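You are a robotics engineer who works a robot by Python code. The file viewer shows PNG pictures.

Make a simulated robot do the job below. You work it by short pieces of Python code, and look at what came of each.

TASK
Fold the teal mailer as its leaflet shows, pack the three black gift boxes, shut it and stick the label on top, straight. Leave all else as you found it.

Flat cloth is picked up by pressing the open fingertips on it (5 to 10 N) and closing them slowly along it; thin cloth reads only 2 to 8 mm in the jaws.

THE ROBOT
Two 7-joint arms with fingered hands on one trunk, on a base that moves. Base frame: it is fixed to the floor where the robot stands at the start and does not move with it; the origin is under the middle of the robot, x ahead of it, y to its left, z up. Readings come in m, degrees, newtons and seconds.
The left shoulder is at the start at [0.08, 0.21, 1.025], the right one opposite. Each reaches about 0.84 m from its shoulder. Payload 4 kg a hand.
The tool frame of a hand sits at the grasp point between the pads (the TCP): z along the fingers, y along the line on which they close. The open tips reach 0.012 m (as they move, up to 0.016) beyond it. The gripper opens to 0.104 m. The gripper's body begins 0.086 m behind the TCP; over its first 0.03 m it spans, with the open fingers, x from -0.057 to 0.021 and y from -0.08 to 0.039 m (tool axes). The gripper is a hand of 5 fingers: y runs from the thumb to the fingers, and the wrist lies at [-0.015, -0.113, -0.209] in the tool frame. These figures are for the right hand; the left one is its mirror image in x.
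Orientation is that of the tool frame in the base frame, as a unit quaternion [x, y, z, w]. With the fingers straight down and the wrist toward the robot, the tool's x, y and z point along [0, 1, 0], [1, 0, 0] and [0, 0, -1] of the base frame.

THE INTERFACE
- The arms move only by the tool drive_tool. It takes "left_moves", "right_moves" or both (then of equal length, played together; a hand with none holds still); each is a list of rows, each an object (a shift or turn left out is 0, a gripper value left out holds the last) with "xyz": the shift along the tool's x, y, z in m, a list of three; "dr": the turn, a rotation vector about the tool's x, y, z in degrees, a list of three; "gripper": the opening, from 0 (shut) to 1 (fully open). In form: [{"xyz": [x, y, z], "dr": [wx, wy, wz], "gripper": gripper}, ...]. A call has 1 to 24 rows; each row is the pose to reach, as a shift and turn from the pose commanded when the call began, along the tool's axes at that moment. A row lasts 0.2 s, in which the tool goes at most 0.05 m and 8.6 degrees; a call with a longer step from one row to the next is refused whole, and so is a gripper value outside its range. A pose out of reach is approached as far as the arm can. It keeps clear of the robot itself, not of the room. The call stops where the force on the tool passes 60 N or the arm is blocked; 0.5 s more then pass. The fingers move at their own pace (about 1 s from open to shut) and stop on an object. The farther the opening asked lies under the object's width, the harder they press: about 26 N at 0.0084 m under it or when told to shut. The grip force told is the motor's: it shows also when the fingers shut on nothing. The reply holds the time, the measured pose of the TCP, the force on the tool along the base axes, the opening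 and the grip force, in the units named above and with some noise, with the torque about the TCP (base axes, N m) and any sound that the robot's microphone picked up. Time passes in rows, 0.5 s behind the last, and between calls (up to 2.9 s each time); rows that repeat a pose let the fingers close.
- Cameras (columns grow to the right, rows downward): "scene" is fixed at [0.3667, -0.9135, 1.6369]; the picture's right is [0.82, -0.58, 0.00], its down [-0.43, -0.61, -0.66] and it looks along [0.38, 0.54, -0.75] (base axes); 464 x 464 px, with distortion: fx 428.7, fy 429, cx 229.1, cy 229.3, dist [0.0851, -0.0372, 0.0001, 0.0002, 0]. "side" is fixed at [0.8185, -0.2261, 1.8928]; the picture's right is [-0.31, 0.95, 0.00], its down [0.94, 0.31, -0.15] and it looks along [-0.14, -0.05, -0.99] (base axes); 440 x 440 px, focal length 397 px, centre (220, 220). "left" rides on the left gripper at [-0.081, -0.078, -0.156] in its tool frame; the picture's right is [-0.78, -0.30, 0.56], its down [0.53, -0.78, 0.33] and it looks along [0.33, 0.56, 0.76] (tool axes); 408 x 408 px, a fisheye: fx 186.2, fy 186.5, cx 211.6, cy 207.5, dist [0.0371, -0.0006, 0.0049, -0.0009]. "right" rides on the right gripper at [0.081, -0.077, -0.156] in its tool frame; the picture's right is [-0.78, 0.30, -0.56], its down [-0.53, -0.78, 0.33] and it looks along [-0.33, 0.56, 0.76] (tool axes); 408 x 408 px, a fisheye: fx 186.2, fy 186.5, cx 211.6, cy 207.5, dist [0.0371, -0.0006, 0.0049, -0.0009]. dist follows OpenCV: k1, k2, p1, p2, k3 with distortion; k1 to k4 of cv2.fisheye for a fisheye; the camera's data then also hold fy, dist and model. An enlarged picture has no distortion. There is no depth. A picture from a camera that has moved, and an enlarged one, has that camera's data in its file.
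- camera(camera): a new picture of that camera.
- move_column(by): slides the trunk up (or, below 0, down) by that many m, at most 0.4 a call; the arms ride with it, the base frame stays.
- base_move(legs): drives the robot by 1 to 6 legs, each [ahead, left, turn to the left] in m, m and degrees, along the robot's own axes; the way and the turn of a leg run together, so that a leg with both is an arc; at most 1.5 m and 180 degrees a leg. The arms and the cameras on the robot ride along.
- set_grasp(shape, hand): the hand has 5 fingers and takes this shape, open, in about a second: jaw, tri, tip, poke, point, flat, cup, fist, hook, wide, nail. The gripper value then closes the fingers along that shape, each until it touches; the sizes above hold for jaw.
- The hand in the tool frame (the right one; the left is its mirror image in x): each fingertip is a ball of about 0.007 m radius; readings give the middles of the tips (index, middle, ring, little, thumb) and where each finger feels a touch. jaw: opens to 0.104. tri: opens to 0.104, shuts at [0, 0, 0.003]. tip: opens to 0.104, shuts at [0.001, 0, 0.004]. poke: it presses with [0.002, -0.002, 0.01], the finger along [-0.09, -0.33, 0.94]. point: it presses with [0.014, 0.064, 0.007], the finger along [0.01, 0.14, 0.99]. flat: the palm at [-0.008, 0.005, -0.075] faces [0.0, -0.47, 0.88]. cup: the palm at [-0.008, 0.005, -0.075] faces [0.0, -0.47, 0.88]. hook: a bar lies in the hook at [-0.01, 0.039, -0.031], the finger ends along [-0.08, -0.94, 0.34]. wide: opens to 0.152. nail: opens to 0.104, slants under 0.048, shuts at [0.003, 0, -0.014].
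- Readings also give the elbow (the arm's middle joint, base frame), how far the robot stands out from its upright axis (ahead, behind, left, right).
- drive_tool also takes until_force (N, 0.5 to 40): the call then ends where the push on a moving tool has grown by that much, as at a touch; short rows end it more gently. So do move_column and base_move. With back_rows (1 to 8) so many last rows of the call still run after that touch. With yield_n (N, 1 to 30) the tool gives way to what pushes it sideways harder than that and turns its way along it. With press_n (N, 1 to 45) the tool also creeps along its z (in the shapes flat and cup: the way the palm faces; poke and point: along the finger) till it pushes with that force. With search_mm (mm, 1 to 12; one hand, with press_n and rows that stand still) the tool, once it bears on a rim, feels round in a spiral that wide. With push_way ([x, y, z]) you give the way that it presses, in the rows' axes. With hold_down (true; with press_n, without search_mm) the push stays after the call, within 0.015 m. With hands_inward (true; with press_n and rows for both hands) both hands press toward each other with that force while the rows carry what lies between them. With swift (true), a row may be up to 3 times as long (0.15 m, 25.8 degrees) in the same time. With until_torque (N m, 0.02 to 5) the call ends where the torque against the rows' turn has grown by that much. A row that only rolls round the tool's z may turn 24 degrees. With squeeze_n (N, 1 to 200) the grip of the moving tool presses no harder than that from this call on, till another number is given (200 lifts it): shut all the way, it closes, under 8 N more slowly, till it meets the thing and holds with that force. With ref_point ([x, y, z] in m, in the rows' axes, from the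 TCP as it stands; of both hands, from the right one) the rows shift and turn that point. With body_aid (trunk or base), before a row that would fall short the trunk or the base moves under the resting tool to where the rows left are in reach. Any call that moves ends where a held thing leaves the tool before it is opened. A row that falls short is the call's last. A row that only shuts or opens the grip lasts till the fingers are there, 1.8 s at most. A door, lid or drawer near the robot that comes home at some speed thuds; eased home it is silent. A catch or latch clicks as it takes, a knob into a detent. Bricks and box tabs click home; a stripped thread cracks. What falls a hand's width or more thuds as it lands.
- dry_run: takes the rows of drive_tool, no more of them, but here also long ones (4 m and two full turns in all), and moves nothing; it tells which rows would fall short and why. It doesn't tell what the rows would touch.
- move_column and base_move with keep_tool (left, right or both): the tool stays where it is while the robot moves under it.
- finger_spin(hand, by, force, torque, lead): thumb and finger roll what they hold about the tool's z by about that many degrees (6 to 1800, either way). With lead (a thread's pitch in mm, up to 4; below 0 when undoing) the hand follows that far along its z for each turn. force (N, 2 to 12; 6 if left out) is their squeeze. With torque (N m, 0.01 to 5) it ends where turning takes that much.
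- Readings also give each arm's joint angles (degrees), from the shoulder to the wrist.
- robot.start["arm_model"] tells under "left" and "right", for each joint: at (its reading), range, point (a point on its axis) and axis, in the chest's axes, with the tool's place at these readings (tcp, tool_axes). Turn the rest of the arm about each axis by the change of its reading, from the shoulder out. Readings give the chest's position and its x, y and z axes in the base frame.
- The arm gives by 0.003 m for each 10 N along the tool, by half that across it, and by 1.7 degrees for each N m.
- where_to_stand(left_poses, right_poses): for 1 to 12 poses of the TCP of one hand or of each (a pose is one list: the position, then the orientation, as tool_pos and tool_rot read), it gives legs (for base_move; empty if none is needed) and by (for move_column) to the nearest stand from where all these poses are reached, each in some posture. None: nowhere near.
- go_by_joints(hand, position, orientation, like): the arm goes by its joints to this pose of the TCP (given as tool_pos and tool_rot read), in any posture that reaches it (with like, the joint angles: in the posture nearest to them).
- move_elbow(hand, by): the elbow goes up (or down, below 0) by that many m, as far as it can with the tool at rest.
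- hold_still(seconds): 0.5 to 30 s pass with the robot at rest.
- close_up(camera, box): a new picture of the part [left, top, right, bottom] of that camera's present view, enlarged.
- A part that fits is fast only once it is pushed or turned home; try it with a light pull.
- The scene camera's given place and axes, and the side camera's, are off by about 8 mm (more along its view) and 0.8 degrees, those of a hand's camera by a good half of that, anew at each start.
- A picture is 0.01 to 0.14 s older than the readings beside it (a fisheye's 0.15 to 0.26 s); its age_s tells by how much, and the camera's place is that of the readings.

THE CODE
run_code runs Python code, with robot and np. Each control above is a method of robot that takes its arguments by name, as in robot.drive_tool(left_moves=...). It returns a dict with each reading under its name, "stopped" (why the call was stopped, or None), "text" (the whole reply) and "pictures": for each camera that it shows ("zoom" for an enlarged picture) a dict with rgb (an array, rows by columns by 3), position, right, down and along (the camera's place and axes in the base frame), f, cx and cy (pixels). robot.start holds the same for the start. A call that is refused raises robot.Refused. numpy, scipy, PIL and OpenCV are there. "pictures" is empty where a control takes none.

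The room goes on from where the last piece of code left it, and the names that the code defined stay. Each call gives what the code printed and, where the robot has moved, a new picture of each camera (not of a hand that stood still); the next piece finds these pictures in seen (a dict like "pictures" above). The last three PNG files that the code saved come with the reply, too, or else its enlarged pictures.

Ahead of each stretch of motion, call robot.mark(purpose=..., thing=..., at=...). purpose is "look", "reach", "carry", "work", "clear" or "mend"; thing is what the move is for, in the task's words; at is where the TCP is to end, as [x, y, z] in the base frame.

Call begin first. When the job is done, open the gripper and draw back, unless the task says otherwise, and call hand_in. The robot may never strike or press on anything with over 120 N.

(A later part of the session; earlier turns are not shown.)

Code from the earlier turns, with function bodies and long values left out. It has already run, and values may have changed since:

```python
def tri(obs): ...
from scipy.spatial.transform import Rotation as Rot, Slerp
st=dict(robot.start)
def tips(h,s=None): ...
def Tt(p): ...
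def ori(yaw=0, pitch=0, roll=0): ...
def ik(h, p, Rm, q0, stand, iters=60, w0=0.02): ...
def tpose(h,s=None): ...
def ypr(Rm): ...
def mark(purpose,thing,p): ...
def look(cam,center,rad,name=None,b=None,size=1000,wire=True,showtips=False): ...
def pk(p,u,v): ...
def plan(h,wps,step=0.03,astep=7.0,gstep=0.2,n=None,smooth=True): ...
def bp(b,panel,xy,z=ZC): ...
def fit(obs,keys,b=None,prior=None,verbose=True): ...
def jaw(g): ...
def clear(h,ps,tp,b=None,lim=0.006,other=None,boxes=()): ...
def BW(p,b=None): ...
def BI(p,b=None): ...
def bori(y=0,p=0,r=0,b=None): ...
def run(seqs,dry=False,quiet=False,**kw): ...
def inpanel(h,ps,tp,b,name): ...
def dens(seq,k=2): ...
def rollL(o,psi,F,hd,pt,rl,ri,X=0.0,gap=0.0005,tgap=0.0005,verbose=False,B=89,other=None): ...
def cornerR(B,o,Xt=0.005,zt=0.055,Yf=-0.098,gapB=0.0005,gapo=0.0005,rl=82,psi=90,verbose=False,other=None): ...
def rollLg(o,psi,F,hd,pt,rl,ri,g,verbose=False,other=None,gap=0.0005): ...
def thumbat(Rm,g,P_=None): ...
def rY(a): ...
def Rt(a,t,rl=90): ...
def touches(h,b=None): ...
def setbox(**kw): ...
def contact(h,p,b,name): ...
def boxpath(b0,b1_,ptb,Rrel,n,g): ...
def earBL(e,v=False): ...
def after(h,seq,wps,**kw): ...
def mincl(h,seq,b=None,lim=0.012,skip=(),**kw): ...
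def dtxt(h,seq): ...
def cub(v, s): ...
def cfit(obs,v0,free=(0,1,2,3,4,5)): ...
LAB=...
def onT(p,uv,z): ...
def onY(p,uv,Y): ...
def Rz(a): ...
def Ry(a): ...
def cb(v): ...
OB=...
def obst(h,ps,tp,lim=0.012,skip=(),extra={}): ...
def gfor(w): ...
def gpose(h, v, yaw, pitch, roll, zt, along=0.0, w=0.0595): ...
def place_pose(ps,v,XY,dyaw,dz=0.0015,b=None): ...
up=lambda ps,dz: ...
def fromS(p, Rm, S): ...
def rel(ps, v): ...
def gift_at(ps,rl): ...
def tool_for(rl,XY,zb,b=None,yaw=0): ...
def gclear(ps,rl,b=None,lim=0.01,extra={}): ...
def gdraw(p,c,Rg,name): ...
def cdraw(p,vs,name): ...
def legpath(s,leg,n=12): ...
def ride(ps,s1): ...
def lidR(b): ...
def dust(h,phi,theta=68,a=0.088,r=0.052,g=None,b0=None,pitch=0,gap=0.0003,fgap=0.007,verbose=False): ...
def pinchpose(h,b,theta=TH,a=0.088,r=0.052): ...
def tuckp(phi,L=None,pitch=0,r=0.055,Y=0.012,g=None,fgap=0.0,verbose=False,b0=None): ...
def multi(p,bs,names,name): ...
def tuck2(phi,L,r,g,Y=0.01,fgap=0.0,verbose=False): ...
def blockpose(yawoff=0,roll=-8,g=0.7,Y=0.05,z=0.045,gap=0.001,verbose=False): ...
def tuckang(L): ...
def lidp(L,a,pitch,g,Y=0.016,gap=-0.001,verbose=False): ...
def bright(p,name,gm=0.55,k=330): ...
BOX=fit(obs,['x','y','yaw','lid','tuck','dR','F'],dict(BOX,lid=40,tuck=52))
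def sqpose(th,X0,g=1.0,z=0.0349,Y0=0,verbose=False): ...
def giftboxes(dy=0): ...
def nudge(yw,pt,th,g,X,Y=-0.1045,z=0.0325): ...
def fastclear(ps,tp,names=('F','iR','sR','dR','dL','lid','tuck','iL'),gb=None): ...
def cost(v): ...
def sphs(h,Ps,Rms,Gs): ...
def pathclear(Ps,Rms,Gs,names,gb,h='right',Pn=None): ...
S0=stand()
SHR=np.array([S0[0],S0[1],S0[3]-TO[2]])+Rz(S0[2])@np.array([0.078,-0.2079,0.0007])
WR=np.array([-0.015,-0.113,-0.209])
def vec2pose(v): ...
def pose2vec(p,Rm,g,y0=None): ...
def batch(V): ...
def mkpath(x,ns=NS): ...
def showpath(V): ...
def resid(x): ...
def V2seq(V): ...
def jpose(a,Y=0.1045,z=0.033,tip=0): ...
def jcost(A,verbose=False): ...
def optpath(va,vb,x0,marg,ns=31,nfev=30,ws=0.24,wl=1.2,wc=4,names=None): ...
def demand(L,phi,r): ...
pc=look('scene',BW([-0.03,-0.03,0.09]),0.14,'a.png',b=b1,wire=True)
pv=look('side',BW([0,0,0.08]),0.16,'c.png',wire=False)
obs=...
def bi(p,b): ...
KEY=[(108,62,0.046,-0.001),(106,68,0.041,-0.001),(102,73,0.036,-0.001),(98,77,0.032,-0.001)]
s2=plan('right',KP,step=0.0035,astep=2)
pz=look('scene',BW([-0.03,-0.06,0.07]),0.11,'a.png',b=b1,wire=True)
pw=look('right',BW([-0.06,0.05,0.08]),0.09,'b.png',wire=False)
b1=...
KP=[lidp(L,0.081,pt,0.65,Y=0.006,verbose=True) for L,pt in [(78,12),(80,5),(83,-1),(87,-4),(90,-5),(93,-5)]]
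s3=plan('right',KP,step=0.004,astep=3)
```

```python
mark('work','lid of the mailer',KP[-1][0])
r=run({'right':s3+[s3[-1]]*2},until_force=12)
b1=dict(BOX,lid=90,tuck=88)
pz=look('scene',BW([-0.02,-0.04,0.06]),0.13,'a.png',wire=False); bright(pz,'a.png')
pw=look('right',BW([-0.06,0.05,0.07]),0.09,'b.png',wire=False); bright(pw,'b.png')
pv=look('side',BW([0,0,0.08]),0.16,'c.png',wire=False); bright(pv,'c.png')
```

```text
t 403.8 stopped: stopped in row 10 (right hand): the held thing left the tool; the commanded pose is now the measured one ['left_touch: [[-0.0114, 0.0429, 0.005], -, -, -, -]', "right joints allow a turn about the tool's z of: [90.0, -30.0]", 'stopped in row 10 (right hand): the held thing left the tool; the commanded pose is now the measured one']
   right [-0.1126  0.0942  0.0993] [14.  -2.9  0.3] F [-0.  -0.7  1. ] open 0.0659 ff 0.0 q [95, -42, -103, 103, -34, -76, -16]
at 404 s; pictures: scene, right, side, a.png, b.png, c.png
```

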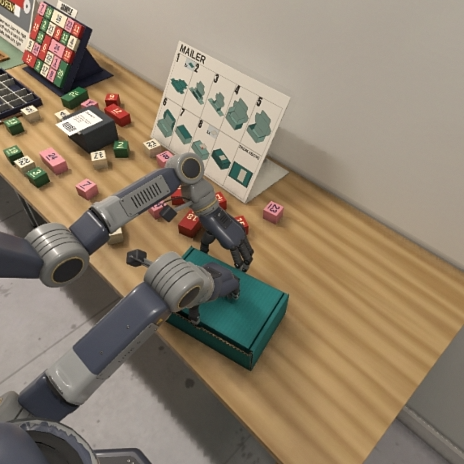

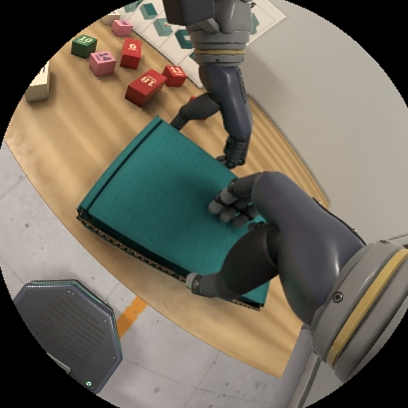

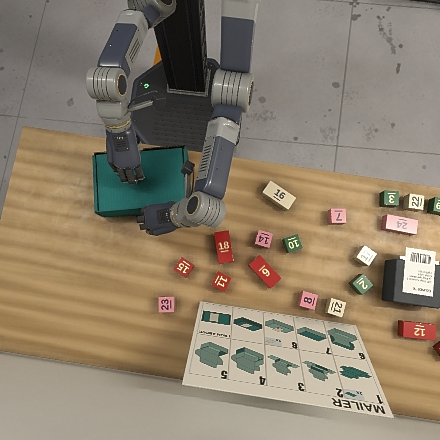

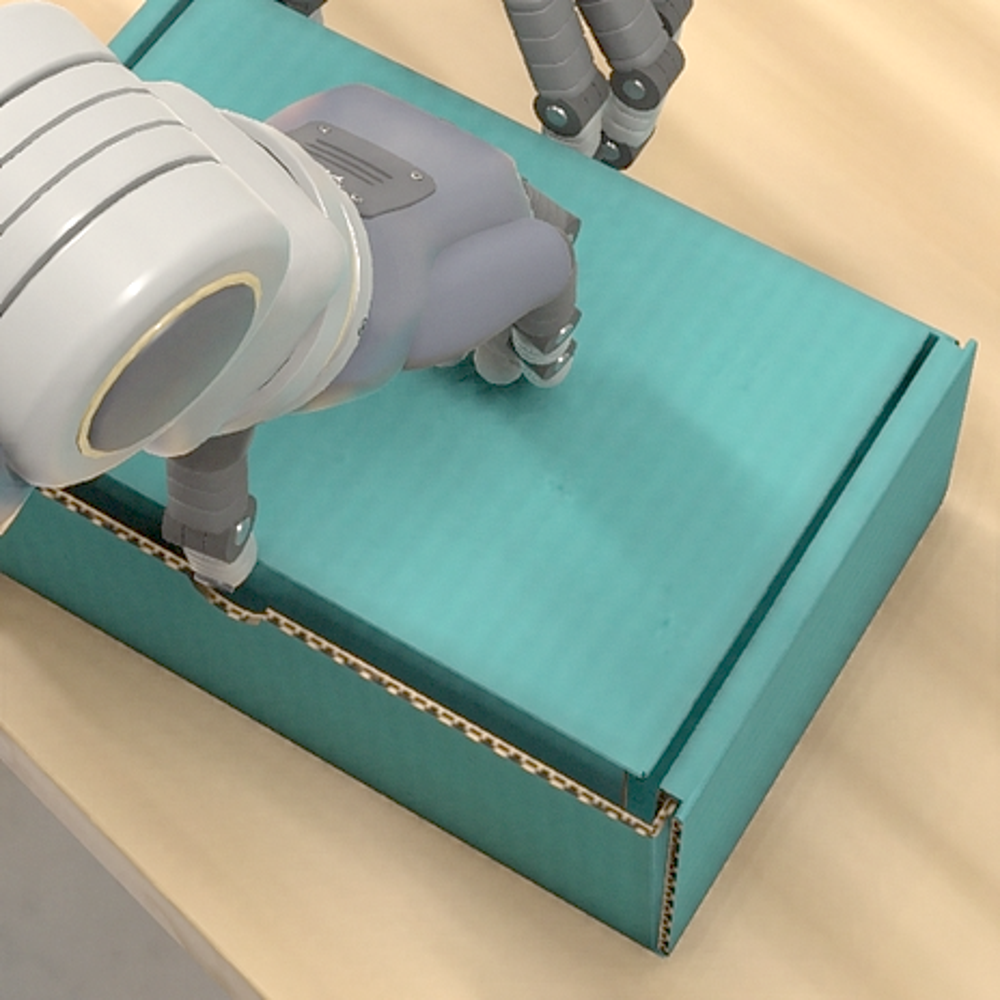

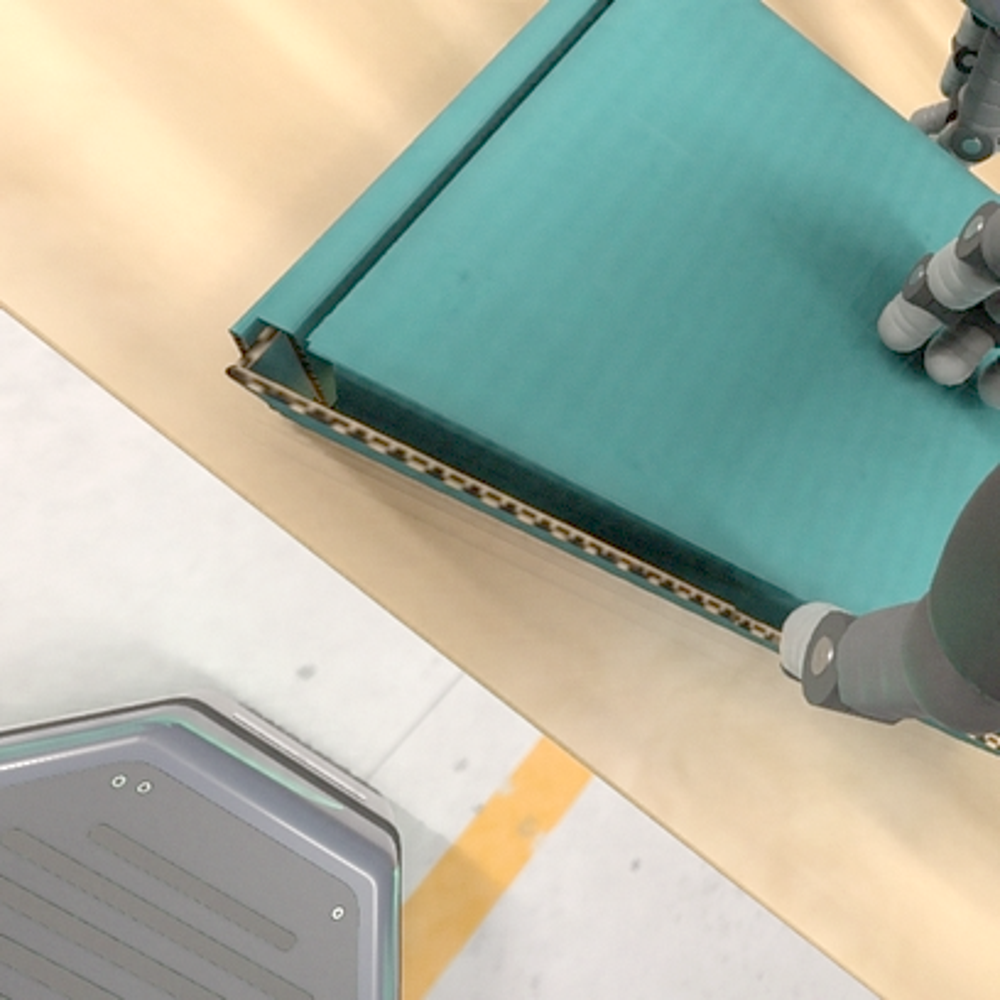

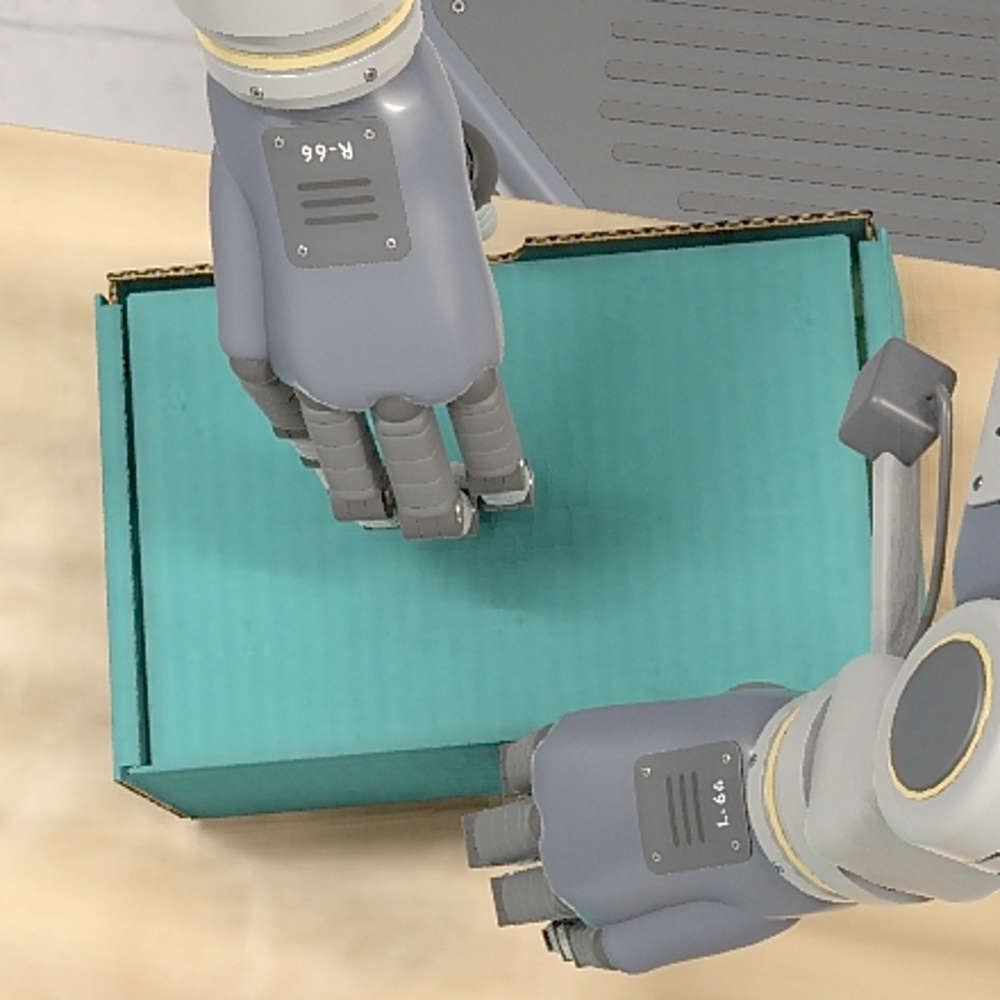

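```python
obs=[(pz,(667,955),'oR',(-0.0775,-0.1225)),(pz,(653,833),'F',(-0.1535,-0.1197)),(pz,(645,777),'lid',(0.3035,-0.1115)),(pz,(976,344),'oR',(0.0775,-0.201)),(pz,(683,815),'oR',(-0.0775,-0.201)),(pz,(934,334),'lid',(0.1545,-0.1115)),
(pv,(126,295),'lid',(0.3035,-0.1115)),(pv,(848,234),'lid',(0.3035,0.1115)),(pv,(871,214),'F',(-0.1535,0.1197)),(pv,(108,276),'F',(-0.1535,-0.1197)),(pv,(115,780),'oR',(0.0775,-0.201)),(pv,(191,818),'oR',(0.0775,-0.1225)),(pv,(95,295),'oR',(-0.0775,-0.201)),
(pw,(229,372),'F',(-0.1535,0.1197)),(pw,(307,346),'lid',(0.3035,0.1115)),(pw,(231,330),'oL',(-0.0775,0.201))]
b1=fit(obs,['x','y','yaw','F','lid','B'],b=dict(BOX,lid=89,tuck=88))
print(np.round([bi(Tt(t),b1) for t in tips('right')],4))
print('lid front z',bp(b1,'lid',(0.3035,0))[2])
pl=look('left',BW([-0.02,0.10,0.07]),0.1,'a.png',wire=False); bright(pl,'a.png')
```

```text
{'x': (-0.0719, 0.5), 'y': (0.1038, 0.3), 'yaw': (13.6611, 0.1), 'F': (84.4228, 0.5), 'lid': (85.9478, 0.8), 'B': (92.0663, 0.5)}
res mm [1.  0.8 0.2 1.1 0.8 1.1 0.8 2.3 1.4 0.2 0.6 0.8 0.8 0.5 0.2 0.9]
[[-0.0014  0.0068  0.0936]
 [-0.0013 -0.0105  0.0931]
 [-0.0011 -0.0262  0.0968]
 [-0.0015 -0.0404  0.1075]
 [-0.0839  0.0001  0.099 ]]
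lid front z 0.08386266192784617
at 404 s; pictures: a.png
```

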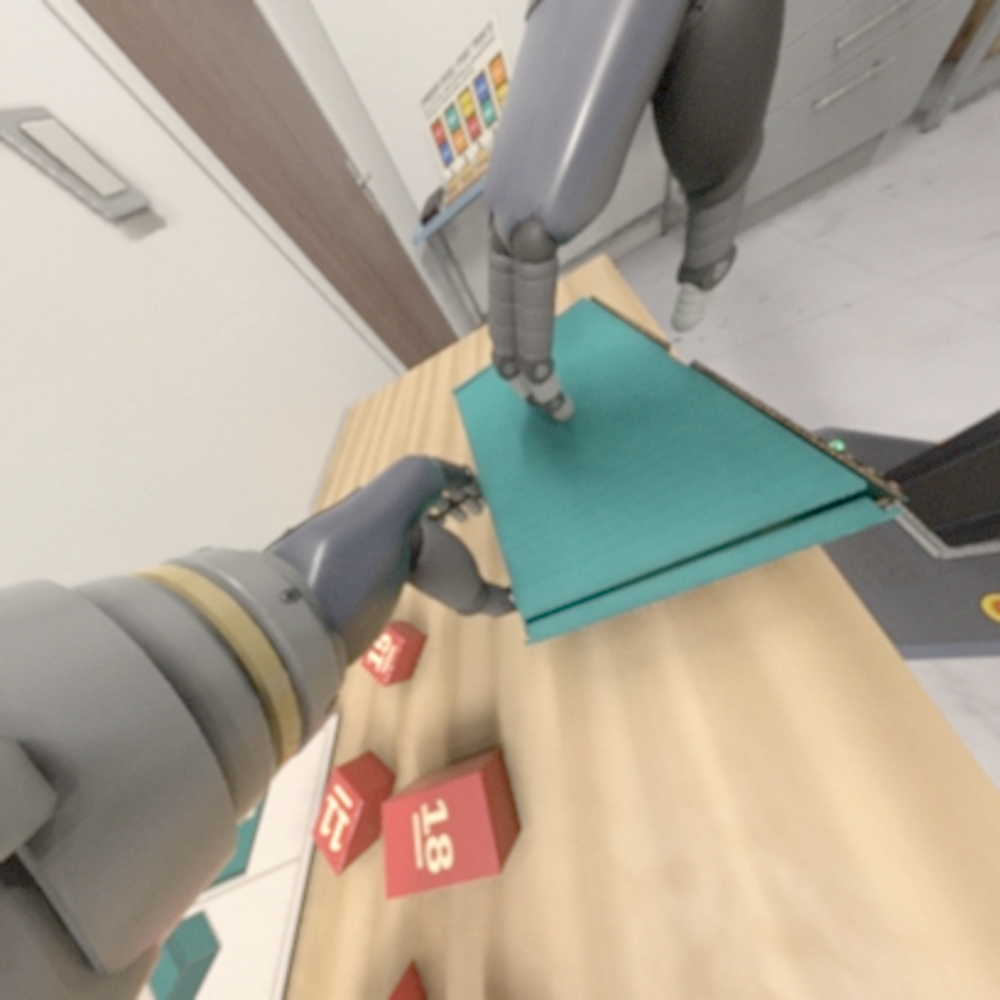

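```python
for k_ in ('x','y','yaw','F','lid','B'): BOX[k_]=b1[k_]
BOX['tuck']=90; BOX['dL']=BOX['dR']=103
exb=Rz(BOX['yaw'])@np.array([1,0,0.]); eyb=Rz(BOX['yaw'])@np.array([0,1,0.])
def fpose(X,z,pt,g=0.65,Y=0.006):
    Rm=bori(0,pt,0); return (BW([X,Y,z])-Rm@jaw(g)[0],Rm,g)
KP=[fpose(-0.018,0.096,2),fpose(-0.022,0.095,12),fpose(-0.019,0.094,22)]
KQ=[fpose(-0.009,0.091,22),fpose(-0.0045,0.088,22),fpose(-0.0035,0.083,21)]
for w in KP+KQ: print(np.round(BI(w[0]+w[1]@jaw(0.65)[4]),4),clear('right',w[:2],jaw(0.65),lim=0.006))
s4=plan('right',KP,step=0.012,astep=5); s5=after('right',s4,KQ,step=0.004)
print(len(s4),len(s5),dtxt('right',s4+s5))
```

```text
[-0.1006 -0.      0.0941] {'idxT:lid': 6, 'midT:lid': 5}
[-0.103   0.      0.0788] {'idxT:lid': 5, 'midT:lid': 4}
[-0.096  0.     0.064] {'thbT:F': 5, 'idxT:lid': 4, 'midT:lid': 3}
[-0.086 -0.     0.061] {'thb2:F': -2, 'thbT:F': -5, 'idxT:lid': 1, 'midT:lid': 1, 'rngT:lid': 5, 'thb2:tuck': 5, 'thbT:tuck': 2}
[-0.0815  0.      0.058 ] {'thb2:F': -6, 'thbT:F': -8, 'idx2:lid': 4, 'idxT:lid': -2, 'mid2:lid': 4, 'midT:lid': -2, 'rngT:lid': 2, 'thb2:tuck': 1, 'thbT:tuck': -3}
[-0.081   0.      0.0543] {'thb2:F': -6, 'thbT:F': -7, 'idx2:lid': -1, 'idxT:lid': -7, 'mid2:lid': -1, 'midT:lid': -7, 'rng2:lid': 3, 'rngT:lid': -3, 'thb2:tuck': 0, 'thbT:tuck': -4}
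6 6 every row is in reach
at 404 s; pictures: scene, side
```

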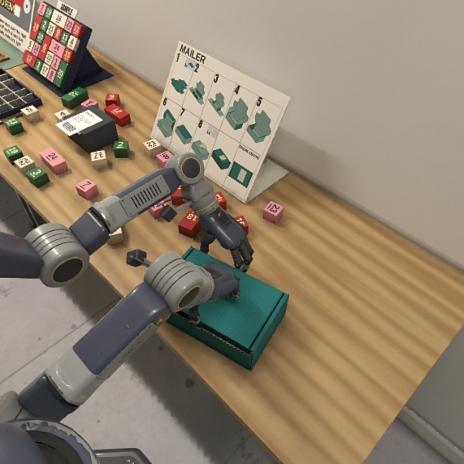

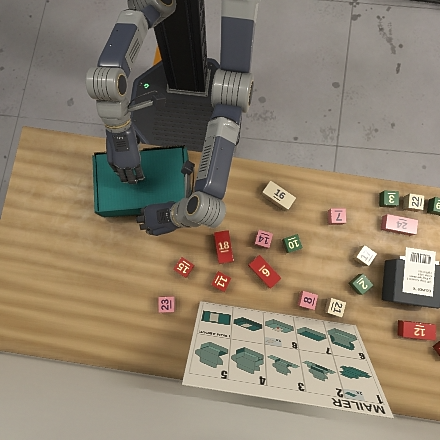

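```python
mark('work','front wall and lid of the mailer',KQ[-1][0])
r=run({'right':s4},quiet=True)
if not r.get('failed'): r=run({'right':s5+[s5[-1]]*2},until_force=12)
print(np.round([BI(Tt(t)) for t in tips('right')],4))
pz=look('scene',BW([-0.02,-0.04,0.06]),0.13,'a.png',wire=False); bright(pz,'a.png')
pw=look('right',BW([-0.06,0.05,0.07]),0.09,'b.png',wire=False); bright(pw,'b.png')
pv=look('side',BW([0,0,0.08]),0.16,'c.png',wire=False); bright(pv,'c.png')
```

```text
t 407.5 stopped: None ['left_touch: [[-0.0113, 0.043, 0.0047], -, -, -, -]', 'right_touch: [-, [-0.0085, 0.0421, 0.0102], -, -, [-0.0003, -0.0369, 0.0043]]', "right joints allow a turn about the tool's z of: [0.0, -260.0]"]
   right [-0.1129  0.093   0.0703] [13.7 21.  -0.5] F [-4.  -0.8  1.6] open 0.0662 ff 0.0 q [52, -21, -74, 108, -27, -44, 7]
[[-0.0026  0.0052  0.0805]
 [-0.0028 -0.0114  0.0828]
 [-0.0043 -0.0274  0.0848]
 [-0.0072 -0.042   0.0977]
 [-0.0807 -0.0008  0.053 ]]
at 407 s; pictures: scene, right, side, a.png, b.png, c.png
```

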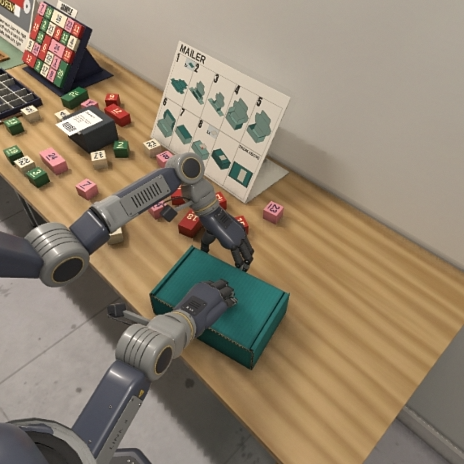

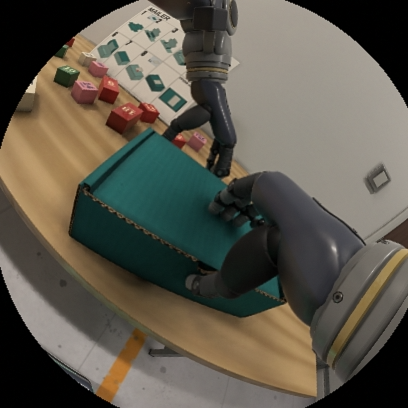

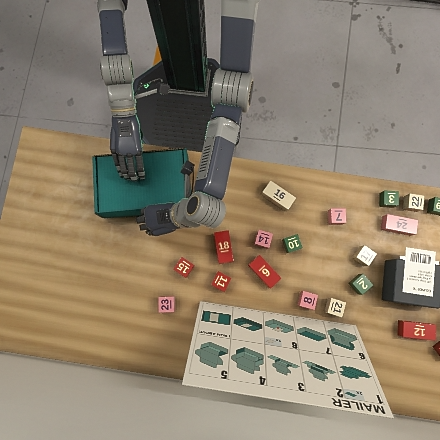

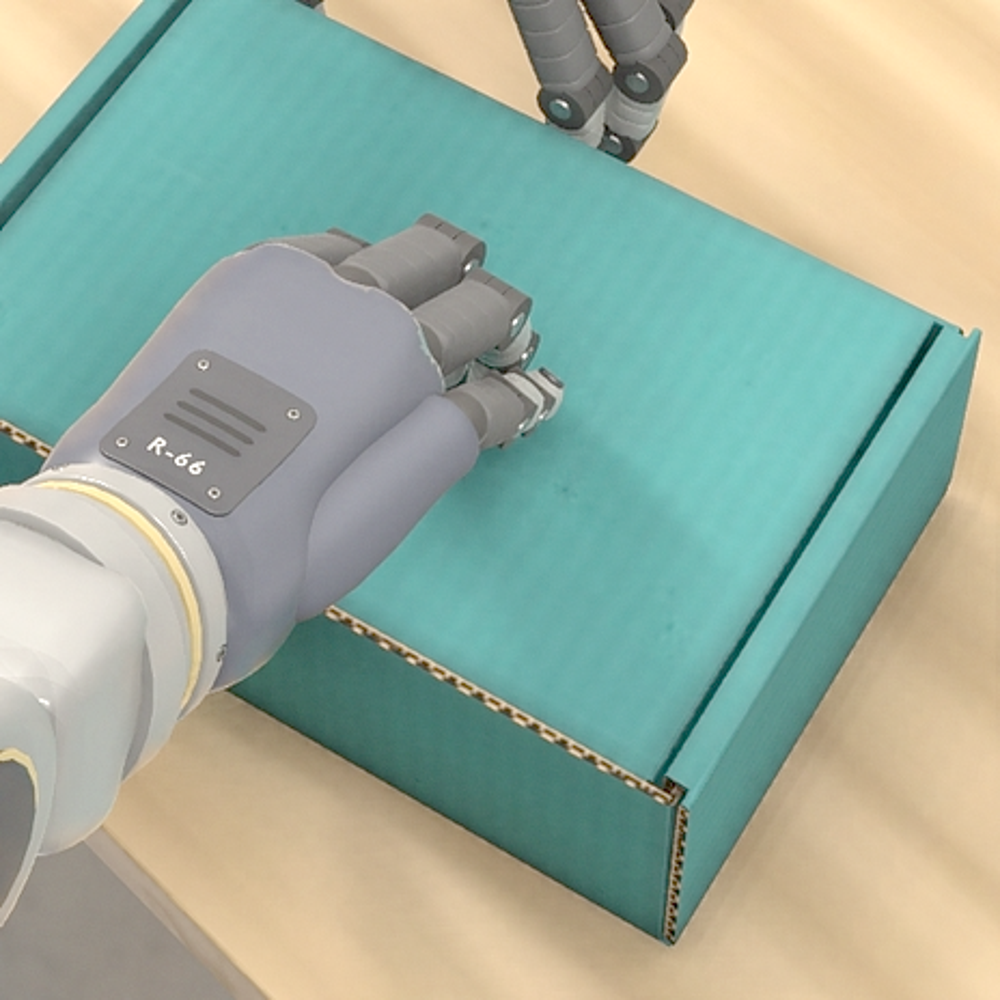

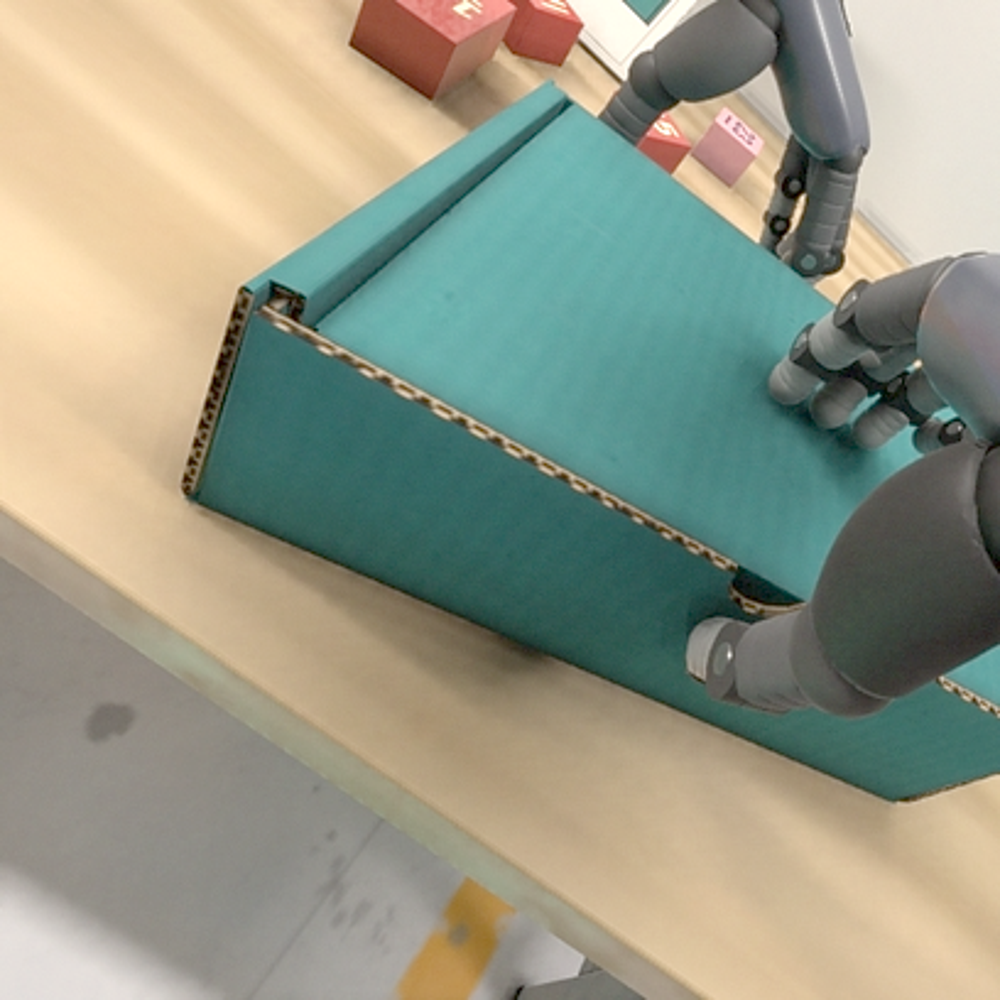

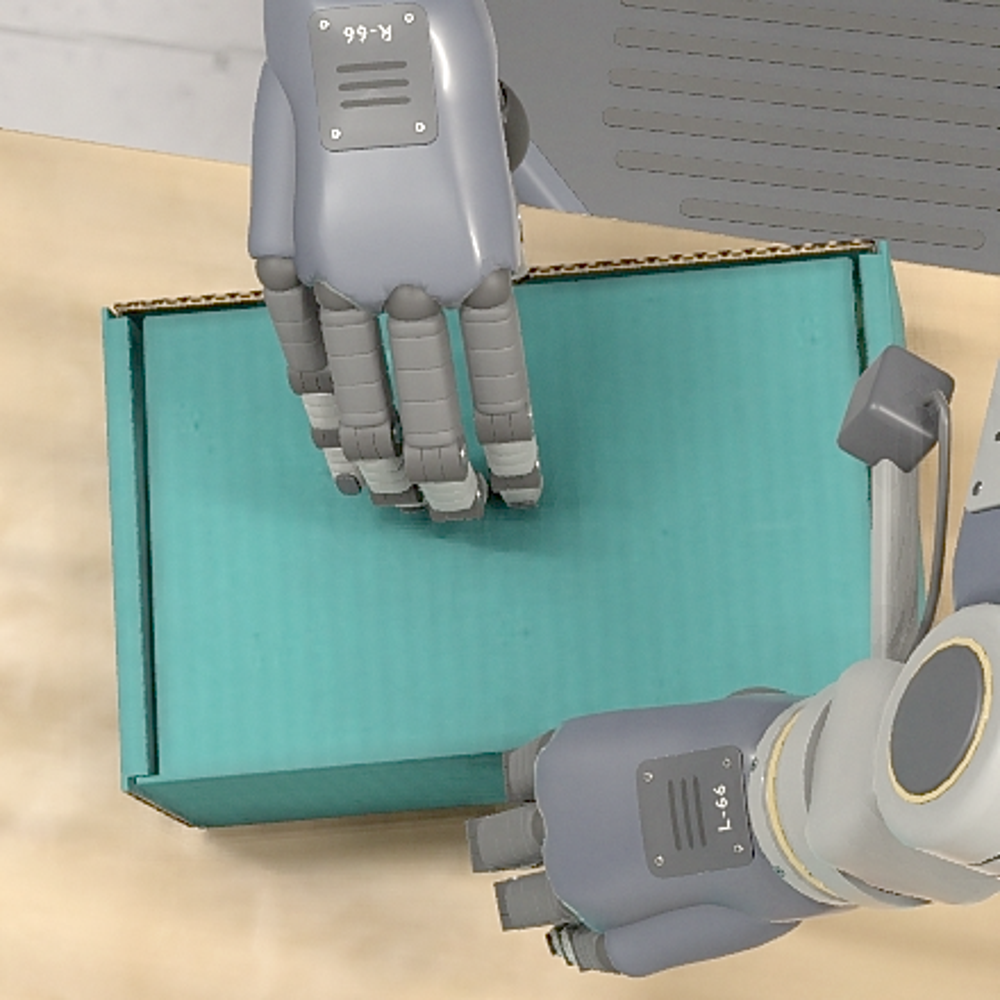

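```python
print(LAB); print({k:(np.round(v[0],3).tolist(),round(float(np.degrees(np.arctan2(v[1][1,0],v[1][0,0]))),1),np.round(v[2],3).tolist()) for k,v in OB.items()})
pA=look('side',[0.05,0.846,0.05],0.13,'a.png',wire=False)
pB=look('scene',[0.05,0.846,0.05],0.13,'b.png',wire=False)
pC=look('scene',[0.33,0.42,0.1],0.12,'c.png',wire=False)
```

```text
[0.0564 0.8464 0.0992 0.1143 0.0759 0.0736]
{'r9': ([0.24, 0.958, 0.017], 44.5, [0.02, 0.02, 0.017]), 'r12': ([0.204, 0.879, 0.016], 92.5, [0.042, 0.02, 0.016]), 'g10': ([0.028, 0.526, 0.017], 27.0, [0.02, 0.02, 0.017]), 'r6': ([0.113, 0.461, 0.017], 52.0, [0.042, 0.02, 0.017]), 'p8': ([0.17, 0.584, 0.017], -8.0, [0.02, 0.02, 0.017]), 'c21': ([0.177, 0.658, 0.017], -8.0, [0.02, 0.02, 0.017]), 'g2': ([0.107, 0.719, 0.017], 42.0, [0.02, 0.02, 0.017]), 'c17': ([0.031, 0.721, 0.017], -28.0, [0.02, 0.02, 0.017]), 'g20': ([0.157, 1.055, 0.017], 15.0, [0.042, 0.02, 0.017]), 'p1': ([0.163, 0.975, 0.017], 10.0, [0.02, 0.02, 0.017]), 'c4': ([0.067, 0.98, 0.017], 0.0, [0.02, 0.02, 0.017]), 'p24': ([-0.068, 0.81, 0.017], 88.0, [0.042, 0.02, 0.017]), 'p7': ([-0.065, 0.639, 0.017], 10.0, [0.02, 0.02, 0.017]), 'c16': ([-0.097, 0.472, 0.017], 65.0, [0.042, 0.02, 0.017]), 'p14': ([0.027, 0.447, 0.017], -8.0, [0.02, 0.02, 0.017]), 'r18': ([0.063, 0.344, 0.017], -17.0, [0.042, 0.02, 0.017]), 'r15': ([0.135, 0.248, 0.017], -22.0, [0.02, 0.02, 0.017]), 'r11': ([0.156, 0.353, 0.017], -20.0, [0.02, 0.02, 0.017]), 'g3': ([-0.136, 0.775, 0.017], 3.0, [0.02, 0.02, 0.017]), 'c22': ([-0.136, 0.843, 0.017], 0.0, [0.02, 0.02, 0.017]), 'g19': ([-0.136, 0.908, 0.017], 0.0, [0.02, 0.02, 0.017]), 'disp': ([0.088, 0.847, 0.036], 0.0, [0.056, 0.056, 0.036]), 'leaflet': ([0.297, 0.515, 0.13], 0.0, [0.004, 0.217, 0.152]), 'display': ([0.228, 1.262, 0.108], 0.0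, [0.028, 0.131, 0.118]), 'strut': ([0.29, 1.26, 0.05], 0.0, [0.06, 0.085, 0.05]), 'wall': ([0.47, 0.5, 0.5], 0.0, [0.05, 2.0, 1.0]), 'table': ([0.113, 0.86, -0.012], 0.0, [0.307, 1.14, 0.012])}
at 407 s; pictures: a.png, b.png, c.png
```

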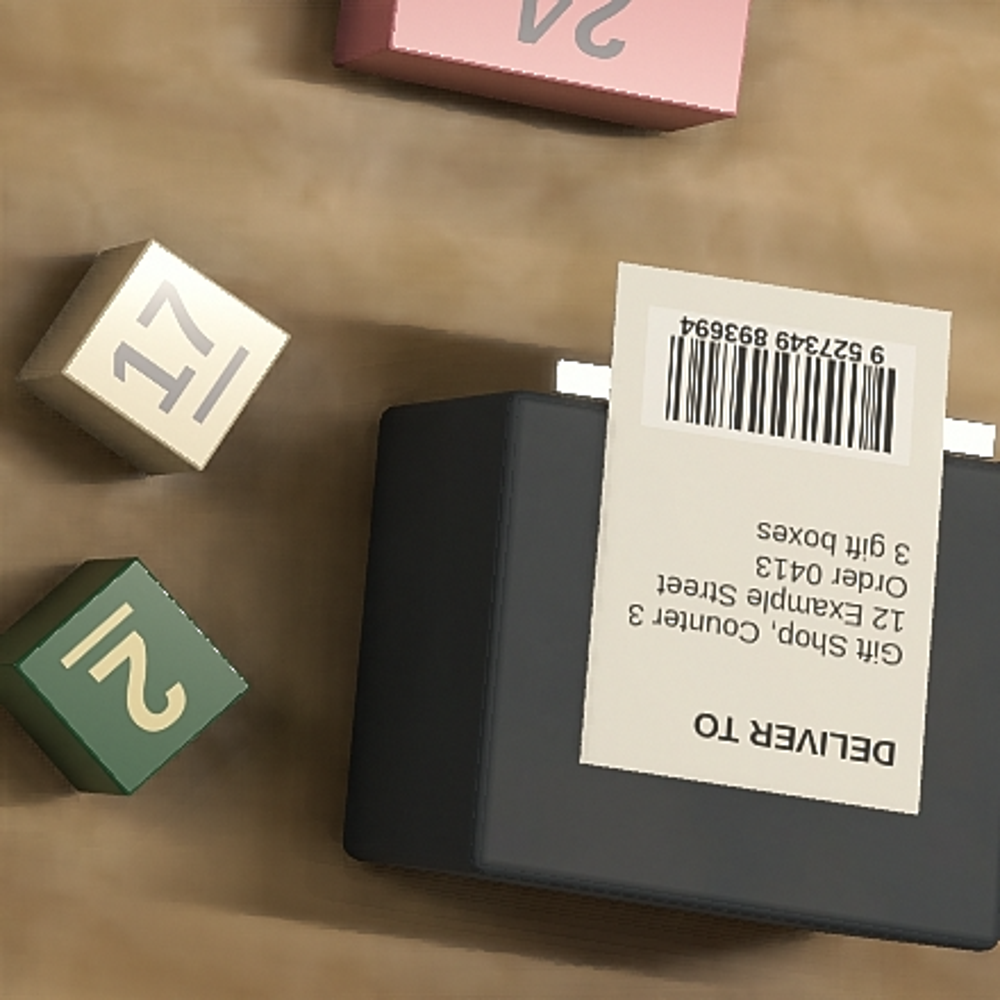

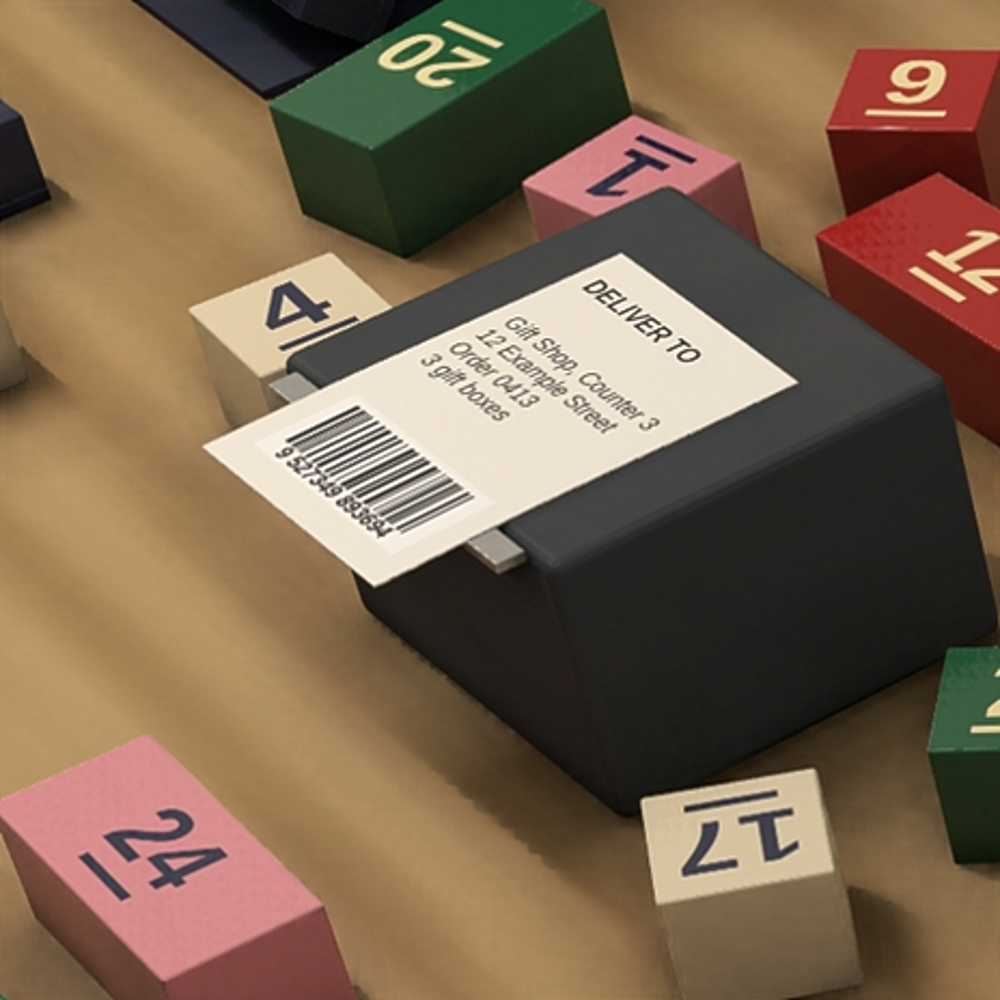

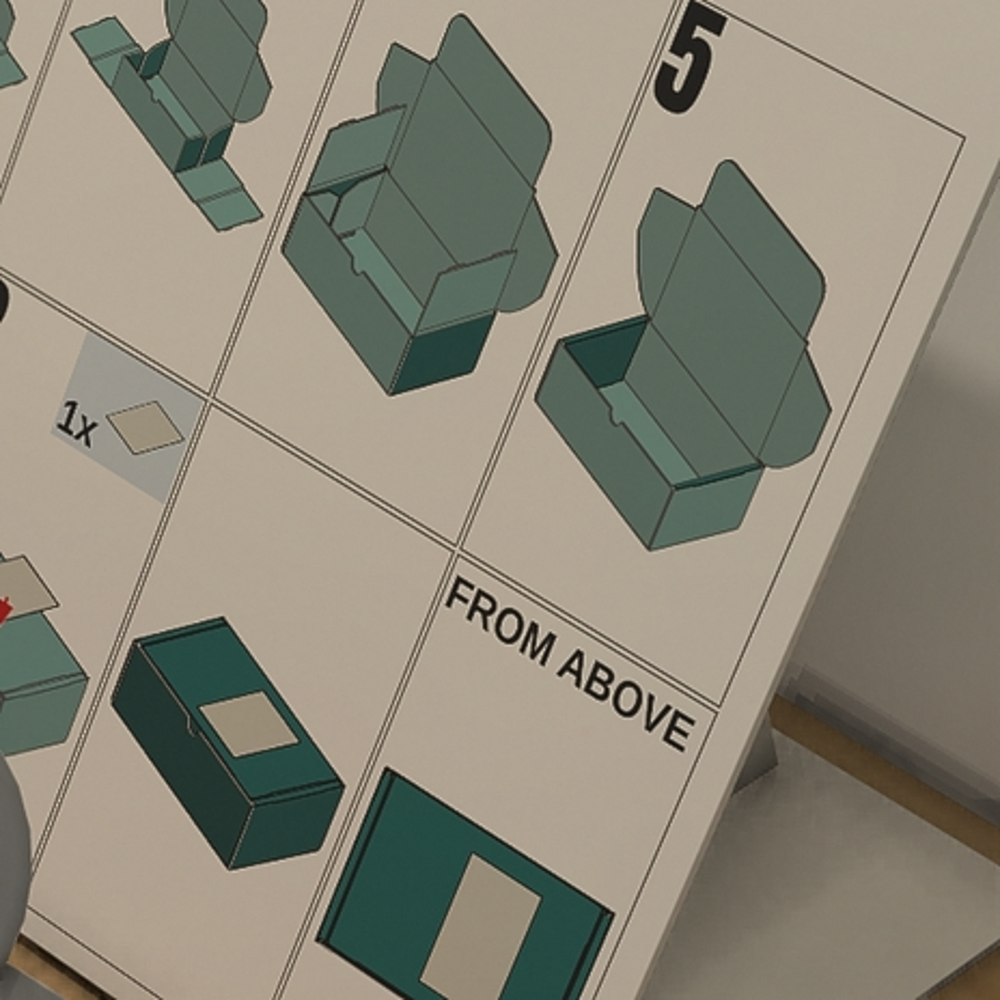

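```python
cs=[tri([pA,pB],[a,b]) for a,b in [((619,262),(374,585)),((951,313),(203,444)),((918,814),(621,254)),((581,762),(798,381))]] if False else None
```

```text
at 407 s; pictures: none, as the robot has not moved
```

```python
def T2(a,b,p=pA,q=pB):
    X,res=tri([(p,pk(p,*a)[1]),(q,pk(q,*b)[1])]); return np.round(Tt(X),4),np.round(np.array(res)*1000,1)
for n,a,b in [('FR',(619,262),(374,585)),('FL',(951,313),(203,444)),('BL',(918,814),(621,254)),('BR',(581,762),(798,381)),('bar FR',(558,360),(497,564)),('bar FL',(995,425),(268,385))]: print(n,T2(a,b))
def jawL(g): return jaw(g)*np.array([-1,1,1])
def edgegrip(c,yaw,tilt=45,gg=0.73,d=0.0465,dz=0.0,lp=0.0):
    # c: label centre, yaw: label's long axis; the line thumb->index is laid along the label's width, d in front of its centre
    tp=jawL(gg); u=tp[0]-tp[4]; u/=np.linalg.norm(u); Rm=ori(-90,0,tilt)
    Rc=Rot.align_vectors([[0,-1,0]],[Rm@u])[0].as_matrix(); Rl=Rz(yaw)@Rot.from_euler('y',lp,degrees=True).as_matrix(); Rm=Rl@Rc@Rm
    return np.array(c)+Rl@np.array([-d,0,dz])-Rm@(tp[0]+tp[4])/2,Rm
LC=np.array([0.0564,0.8464,0.0736])
for tilt in (35,45,55):
    ps=edgegrip(LC,0.1,tilt); print(tilt,ypr(ps[1]),np.round(ps[0]+jawL(0.73)@ps[1].T,4).tolist(),obst('left',ps,jaw(0.9),0.03),obst('left',ps,jaw(0.73),0.03))
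psG=edgegrip(LC,0.1,45); psP=edgegrip(BW([0.002,-0.02,0.087]),BOX['yaw'],45)
for dy in (0.25,0.30,0.35,0.40):
    S1=(S0[0],S0[1]+dy,S0[2],S0[3]); q=st['left_joint angles']; o=[]
    for ps in (psG,(psG[0]+[0,-0.3,0.1],psG[1]),psP):
        q,err,el,mg=ik('left',ps[0],ps[1],q,S1); o.append((np.round(q).astype(int).tolist(),round(err,3),np.round(el,2).tolist()))
    print(dy,o)
```

```text
FR (array([-0.0006,  0.8081,  0.0737]), array([0.1, 0.1]))
FL (array([-0.0003,  0.884 ,  0.074 ]), array([0., 0.]))
BL (array([0.1133, 0.8845, 0.0738]), array([0.1, 0.1]))
BR (array([0.1132, 0.8082, 0.0744]), array([0., 0.]))
bar FR (array([0.0238, 0.7962, 0.0733]), array([0., 0.]))
bar FL (array([0.0235, 0.8962, 0.073 ]), array([0., 0.]))
35 [-85.3   3.3  34.9] [[0.01, 0.8008, 0.0736], [0.0243, 0.8019, 0.0827], [0.0357, 0.8021, 0.0956], [0.0381, 0.8049, 0.1181], [0.0098, 0.8919, 0.0736]] {'disp': ('midT', 5)} {'disp': ('midT', 5)}
45 [-84.6   4.4  44.9] [[0.01, 0.8008, 0.0736], [0.0225, 0.8019, 0.0851], [0.0315, 0.8021, 0.0998], [0.0299, 0.8049, 0.1223], [0.0098, 0.8919, 0.0736]] {'disp': ('midT', 8)} {'disp': ('midT', 8)}
55 [-83.3   6.   54.8] [[0.01, 0.8008, 0.0736], [0.0203, 0.8019, 0.0871], [0.0266, 0.802, 0.1031], [0.0212, 0.8049, 0.1251], [0.0098, 0.8919, 0.0736]] {'disp': ('midT', 11)} {'disp': ('midT', 11)}
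0.25 [([47, 61, -5, 20, 62, -87, -156], np.float64(0.0), [-0.34, 0.74, 0.26]), ([28, 32, -20, 90, 56, -80, -101], np.float64(0.0), [-0.38, 0.63, 0.16]), ([-43, 42, -38, 61, -19, -55, -3], np.float64(0.0), [-0.35, 0.44, 0.19])]
0.3 [([45, 49, -9, 40, 65, -87, -146], np.float64(0.0), [-0.36, 0.76, 0.22]), ([25, 31, -25, 92, 52, -75, -95], np.float64(0.0), [-0.38, 0.68, 0.16]), ([-51, 51, -38, 46, -19, -51, 3], np.float64(0.0), [-0.35, 0.45, 0.23])]
0.35 [([43, 42, -10, 53, 64, -86, -139], np.float64(0.0), [-0.37, 0.79, 0.19]), ([19, 31, -27, 94, 47, -71, -88], np.float64(0.0), [-0.38, 0.71, 0.16]), ([-61, 62, -35, 24, -20, -44, 10], np.float64(0.0), [-0.36, 0.44, 0.27])]
0.4 [([39, 35, -10, 63, 62, -84, -133], np.float64(0.0), [-0.38, 0.81, 0.17]), ([11, 31, -27, 93, 41, -68, -82], np.float64(0.0), [-0.37, 0.75, 0.16]), ([-72, 74, -33, 2, -23, -34, 16], np.float64(0.081), [-0.39, 0.44, 0.33])]
at 407 s; pictures: none, as the robot has not moved
```

```python
BOX.update(F=90,B=90,lid=91.5,tuck=88); BOX['x']+=0.002; BOX['y']+=0.0005
S1=(S0[0],S0[1]+0.30,S0[2],S0[3])
psPre=(psG[0]+np.array([-0.02,0,0.06]),psG[1]); pre0=fromS(*psPre,S1)
pr,Rr=tpose('right'); pl_,Rl_=tpose('left')
wR=[(pr-exb*0.010+[0,0,0.008],Rr,0.65),(pr-exb*0.015-eyb*0.03+[0,0,0.045],bori(-3,19,0),0.65),([-0.10,-0.12,0.135],ori(-5,18,0),0.65),([-0.13,-0.32,0.13],ori(-25,20,0),0.65),([-0.2,-0.48,0.13],ori(-40,20,0),0.65)]
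wL=[(pl_+exb*0.004+[0,0,0.004],Rl_,0.7),(pl_+exb*0.012+[0,0,0.04],Rl_,0.7),(pl_+[0.012,0.03,0.095],ori(-76,0,-2),0.72),([0.0,0.36,0.155],ori(-81,2,22),0.8),(pre0[0],pre0[1],0.92)]
sR_=plan('right',wR,step=0.04); sL_=plan('left',wL,step=0.035); print(len(sR_),len(sL_))
def slowstart(h,wps,n):
    a=plan(h,wps[:1],step=0.008); return a+after(h,a,wps[1:],n=n-len(a),step=0.04)
sR_=slowstart('right',wR,20); sL_=slowstart('left',wL,20); print(len(sR_),len(sL_))
for i,(a,b) in enumerate(zip(sR_,sL_)):
    print(i,'ws %.2f'%np.linalg.norm(a[0]+a[1]@WR-SHR),clear('right',a[:2],jaw(a[2]),lim=0.008),obst('right',a[:2],jaw(a[2]),0.02),'|',clear('left',b[:2],jaw(b[2]),lim=0.008),obst('left',b[:2],jaw(b[2]),0.02))
run({'left':list(sL_),'right':list(sR_)},dry=True)
```

```text
16 13
20 20
0 ws 0.32 {'thb2:F': 6, 'thbT:F': 3, 'idx2:lid': 7, 'idxT:lid': 2, 'mid2:lid': 8, 'midT:lid': 1, 'rngT:lid': 5, 'thbT:tuck': 7} {} | {'idx1:B': 7, 'idx2:B': 2, 'idxT:B': 3, 'thb2:B': 2, 'thbT:B': 5, 'idx1:lid': 7, 'idx2:lid': 4, 'thb2:lid': 2} {}
1 ws 0.31 {'thbT:F': 8, 'idxT:lid': 5, 'midT:lid': 5} {} | {} {}
2 ws 0.29 {} {} | {} {}
3 ws 0.27 {} {} | {} {}
4 ws 0.26 {} {} | {} {}
5 ws 0.25 {} {} | {} {}
6 ws 0.25 {} {} | {} {}
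7 ws 0.25 {} {} | {} {}
8 ws 0.25 {} {} | {} {}
9 ws 0.25 {} {} | {} {}
10 ws 0.25 {} {} | {} {}
11 ws 0.25 {} {} | {} {}
12 ws 0.26 {} {} | {} {}
13 ws 0.27 {} {} | {} {}
14 ws 0.28 {} {} | {} {}
15 ws 0.29 {} {} | {} {}
16 ws 0.29 {} {} | {} {}
17 ws 0.30 {} {} | {} {}
18 ws 0.32 {} {} | {} {}
19 ws 0.33 {} {} | {} {}
20 rows; dry: ['every row is in reach']
at 407 s; pictures: scene, side
```

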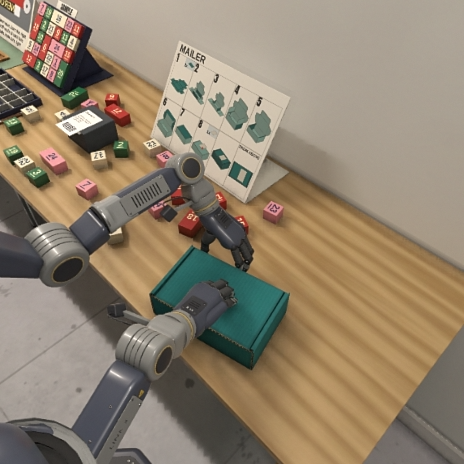

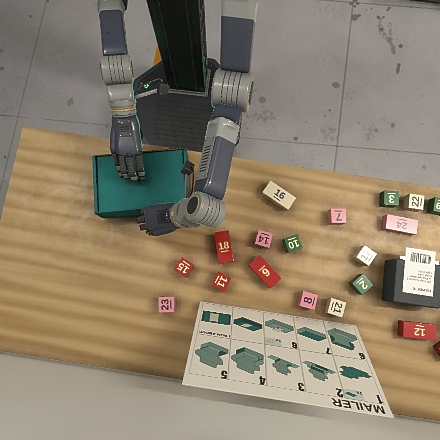

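```python
sR_=[(p,Rm,0.8) for p,Rm,g in sR_]
mark('clear','shut mailer',sR_[-1][0])
r=run({'left':sL_,'right':sR_})
pz=look('scene',BW([0,0,0.05]),0.16,'a.png',wire=False); bright(pz,'a.png')
pv=look('side',BW([0,0,0.08]),0.16,'b.png',wire=False); bright(pv,'b.png')
pl=look('left',[0.03,0.846,0.06],0.1,'c.png',wire=False)
```

```text
!! off right [-0.0036 -0.0019  0.0016] 0.3
t 412.0 stopped: None ["left joints allow a turn about the tool's z of: [60.0, -350.0]", "right joints allow a turn about the tool's z of: [230.0, -200.0]"]
   left [-0.0093  0.5467  0.1358] [-84.4   4.6  44.7] F [-0.7  0.2  0.3] open 0.0936 ff 0.1 q [43, 48, 3, 52, 56, -99, -139]
   right [-0.2036 -0.4819  0.1316] [-39.8  20.1   0.1] F [-0.  -0.6 -0.6] open 0.0838 ff 0.0 q [88, 11, -25, 108, 23, -63, -18]
at 412 s; pictures: scene, right, left, side, a.png, b.png, c.png
```

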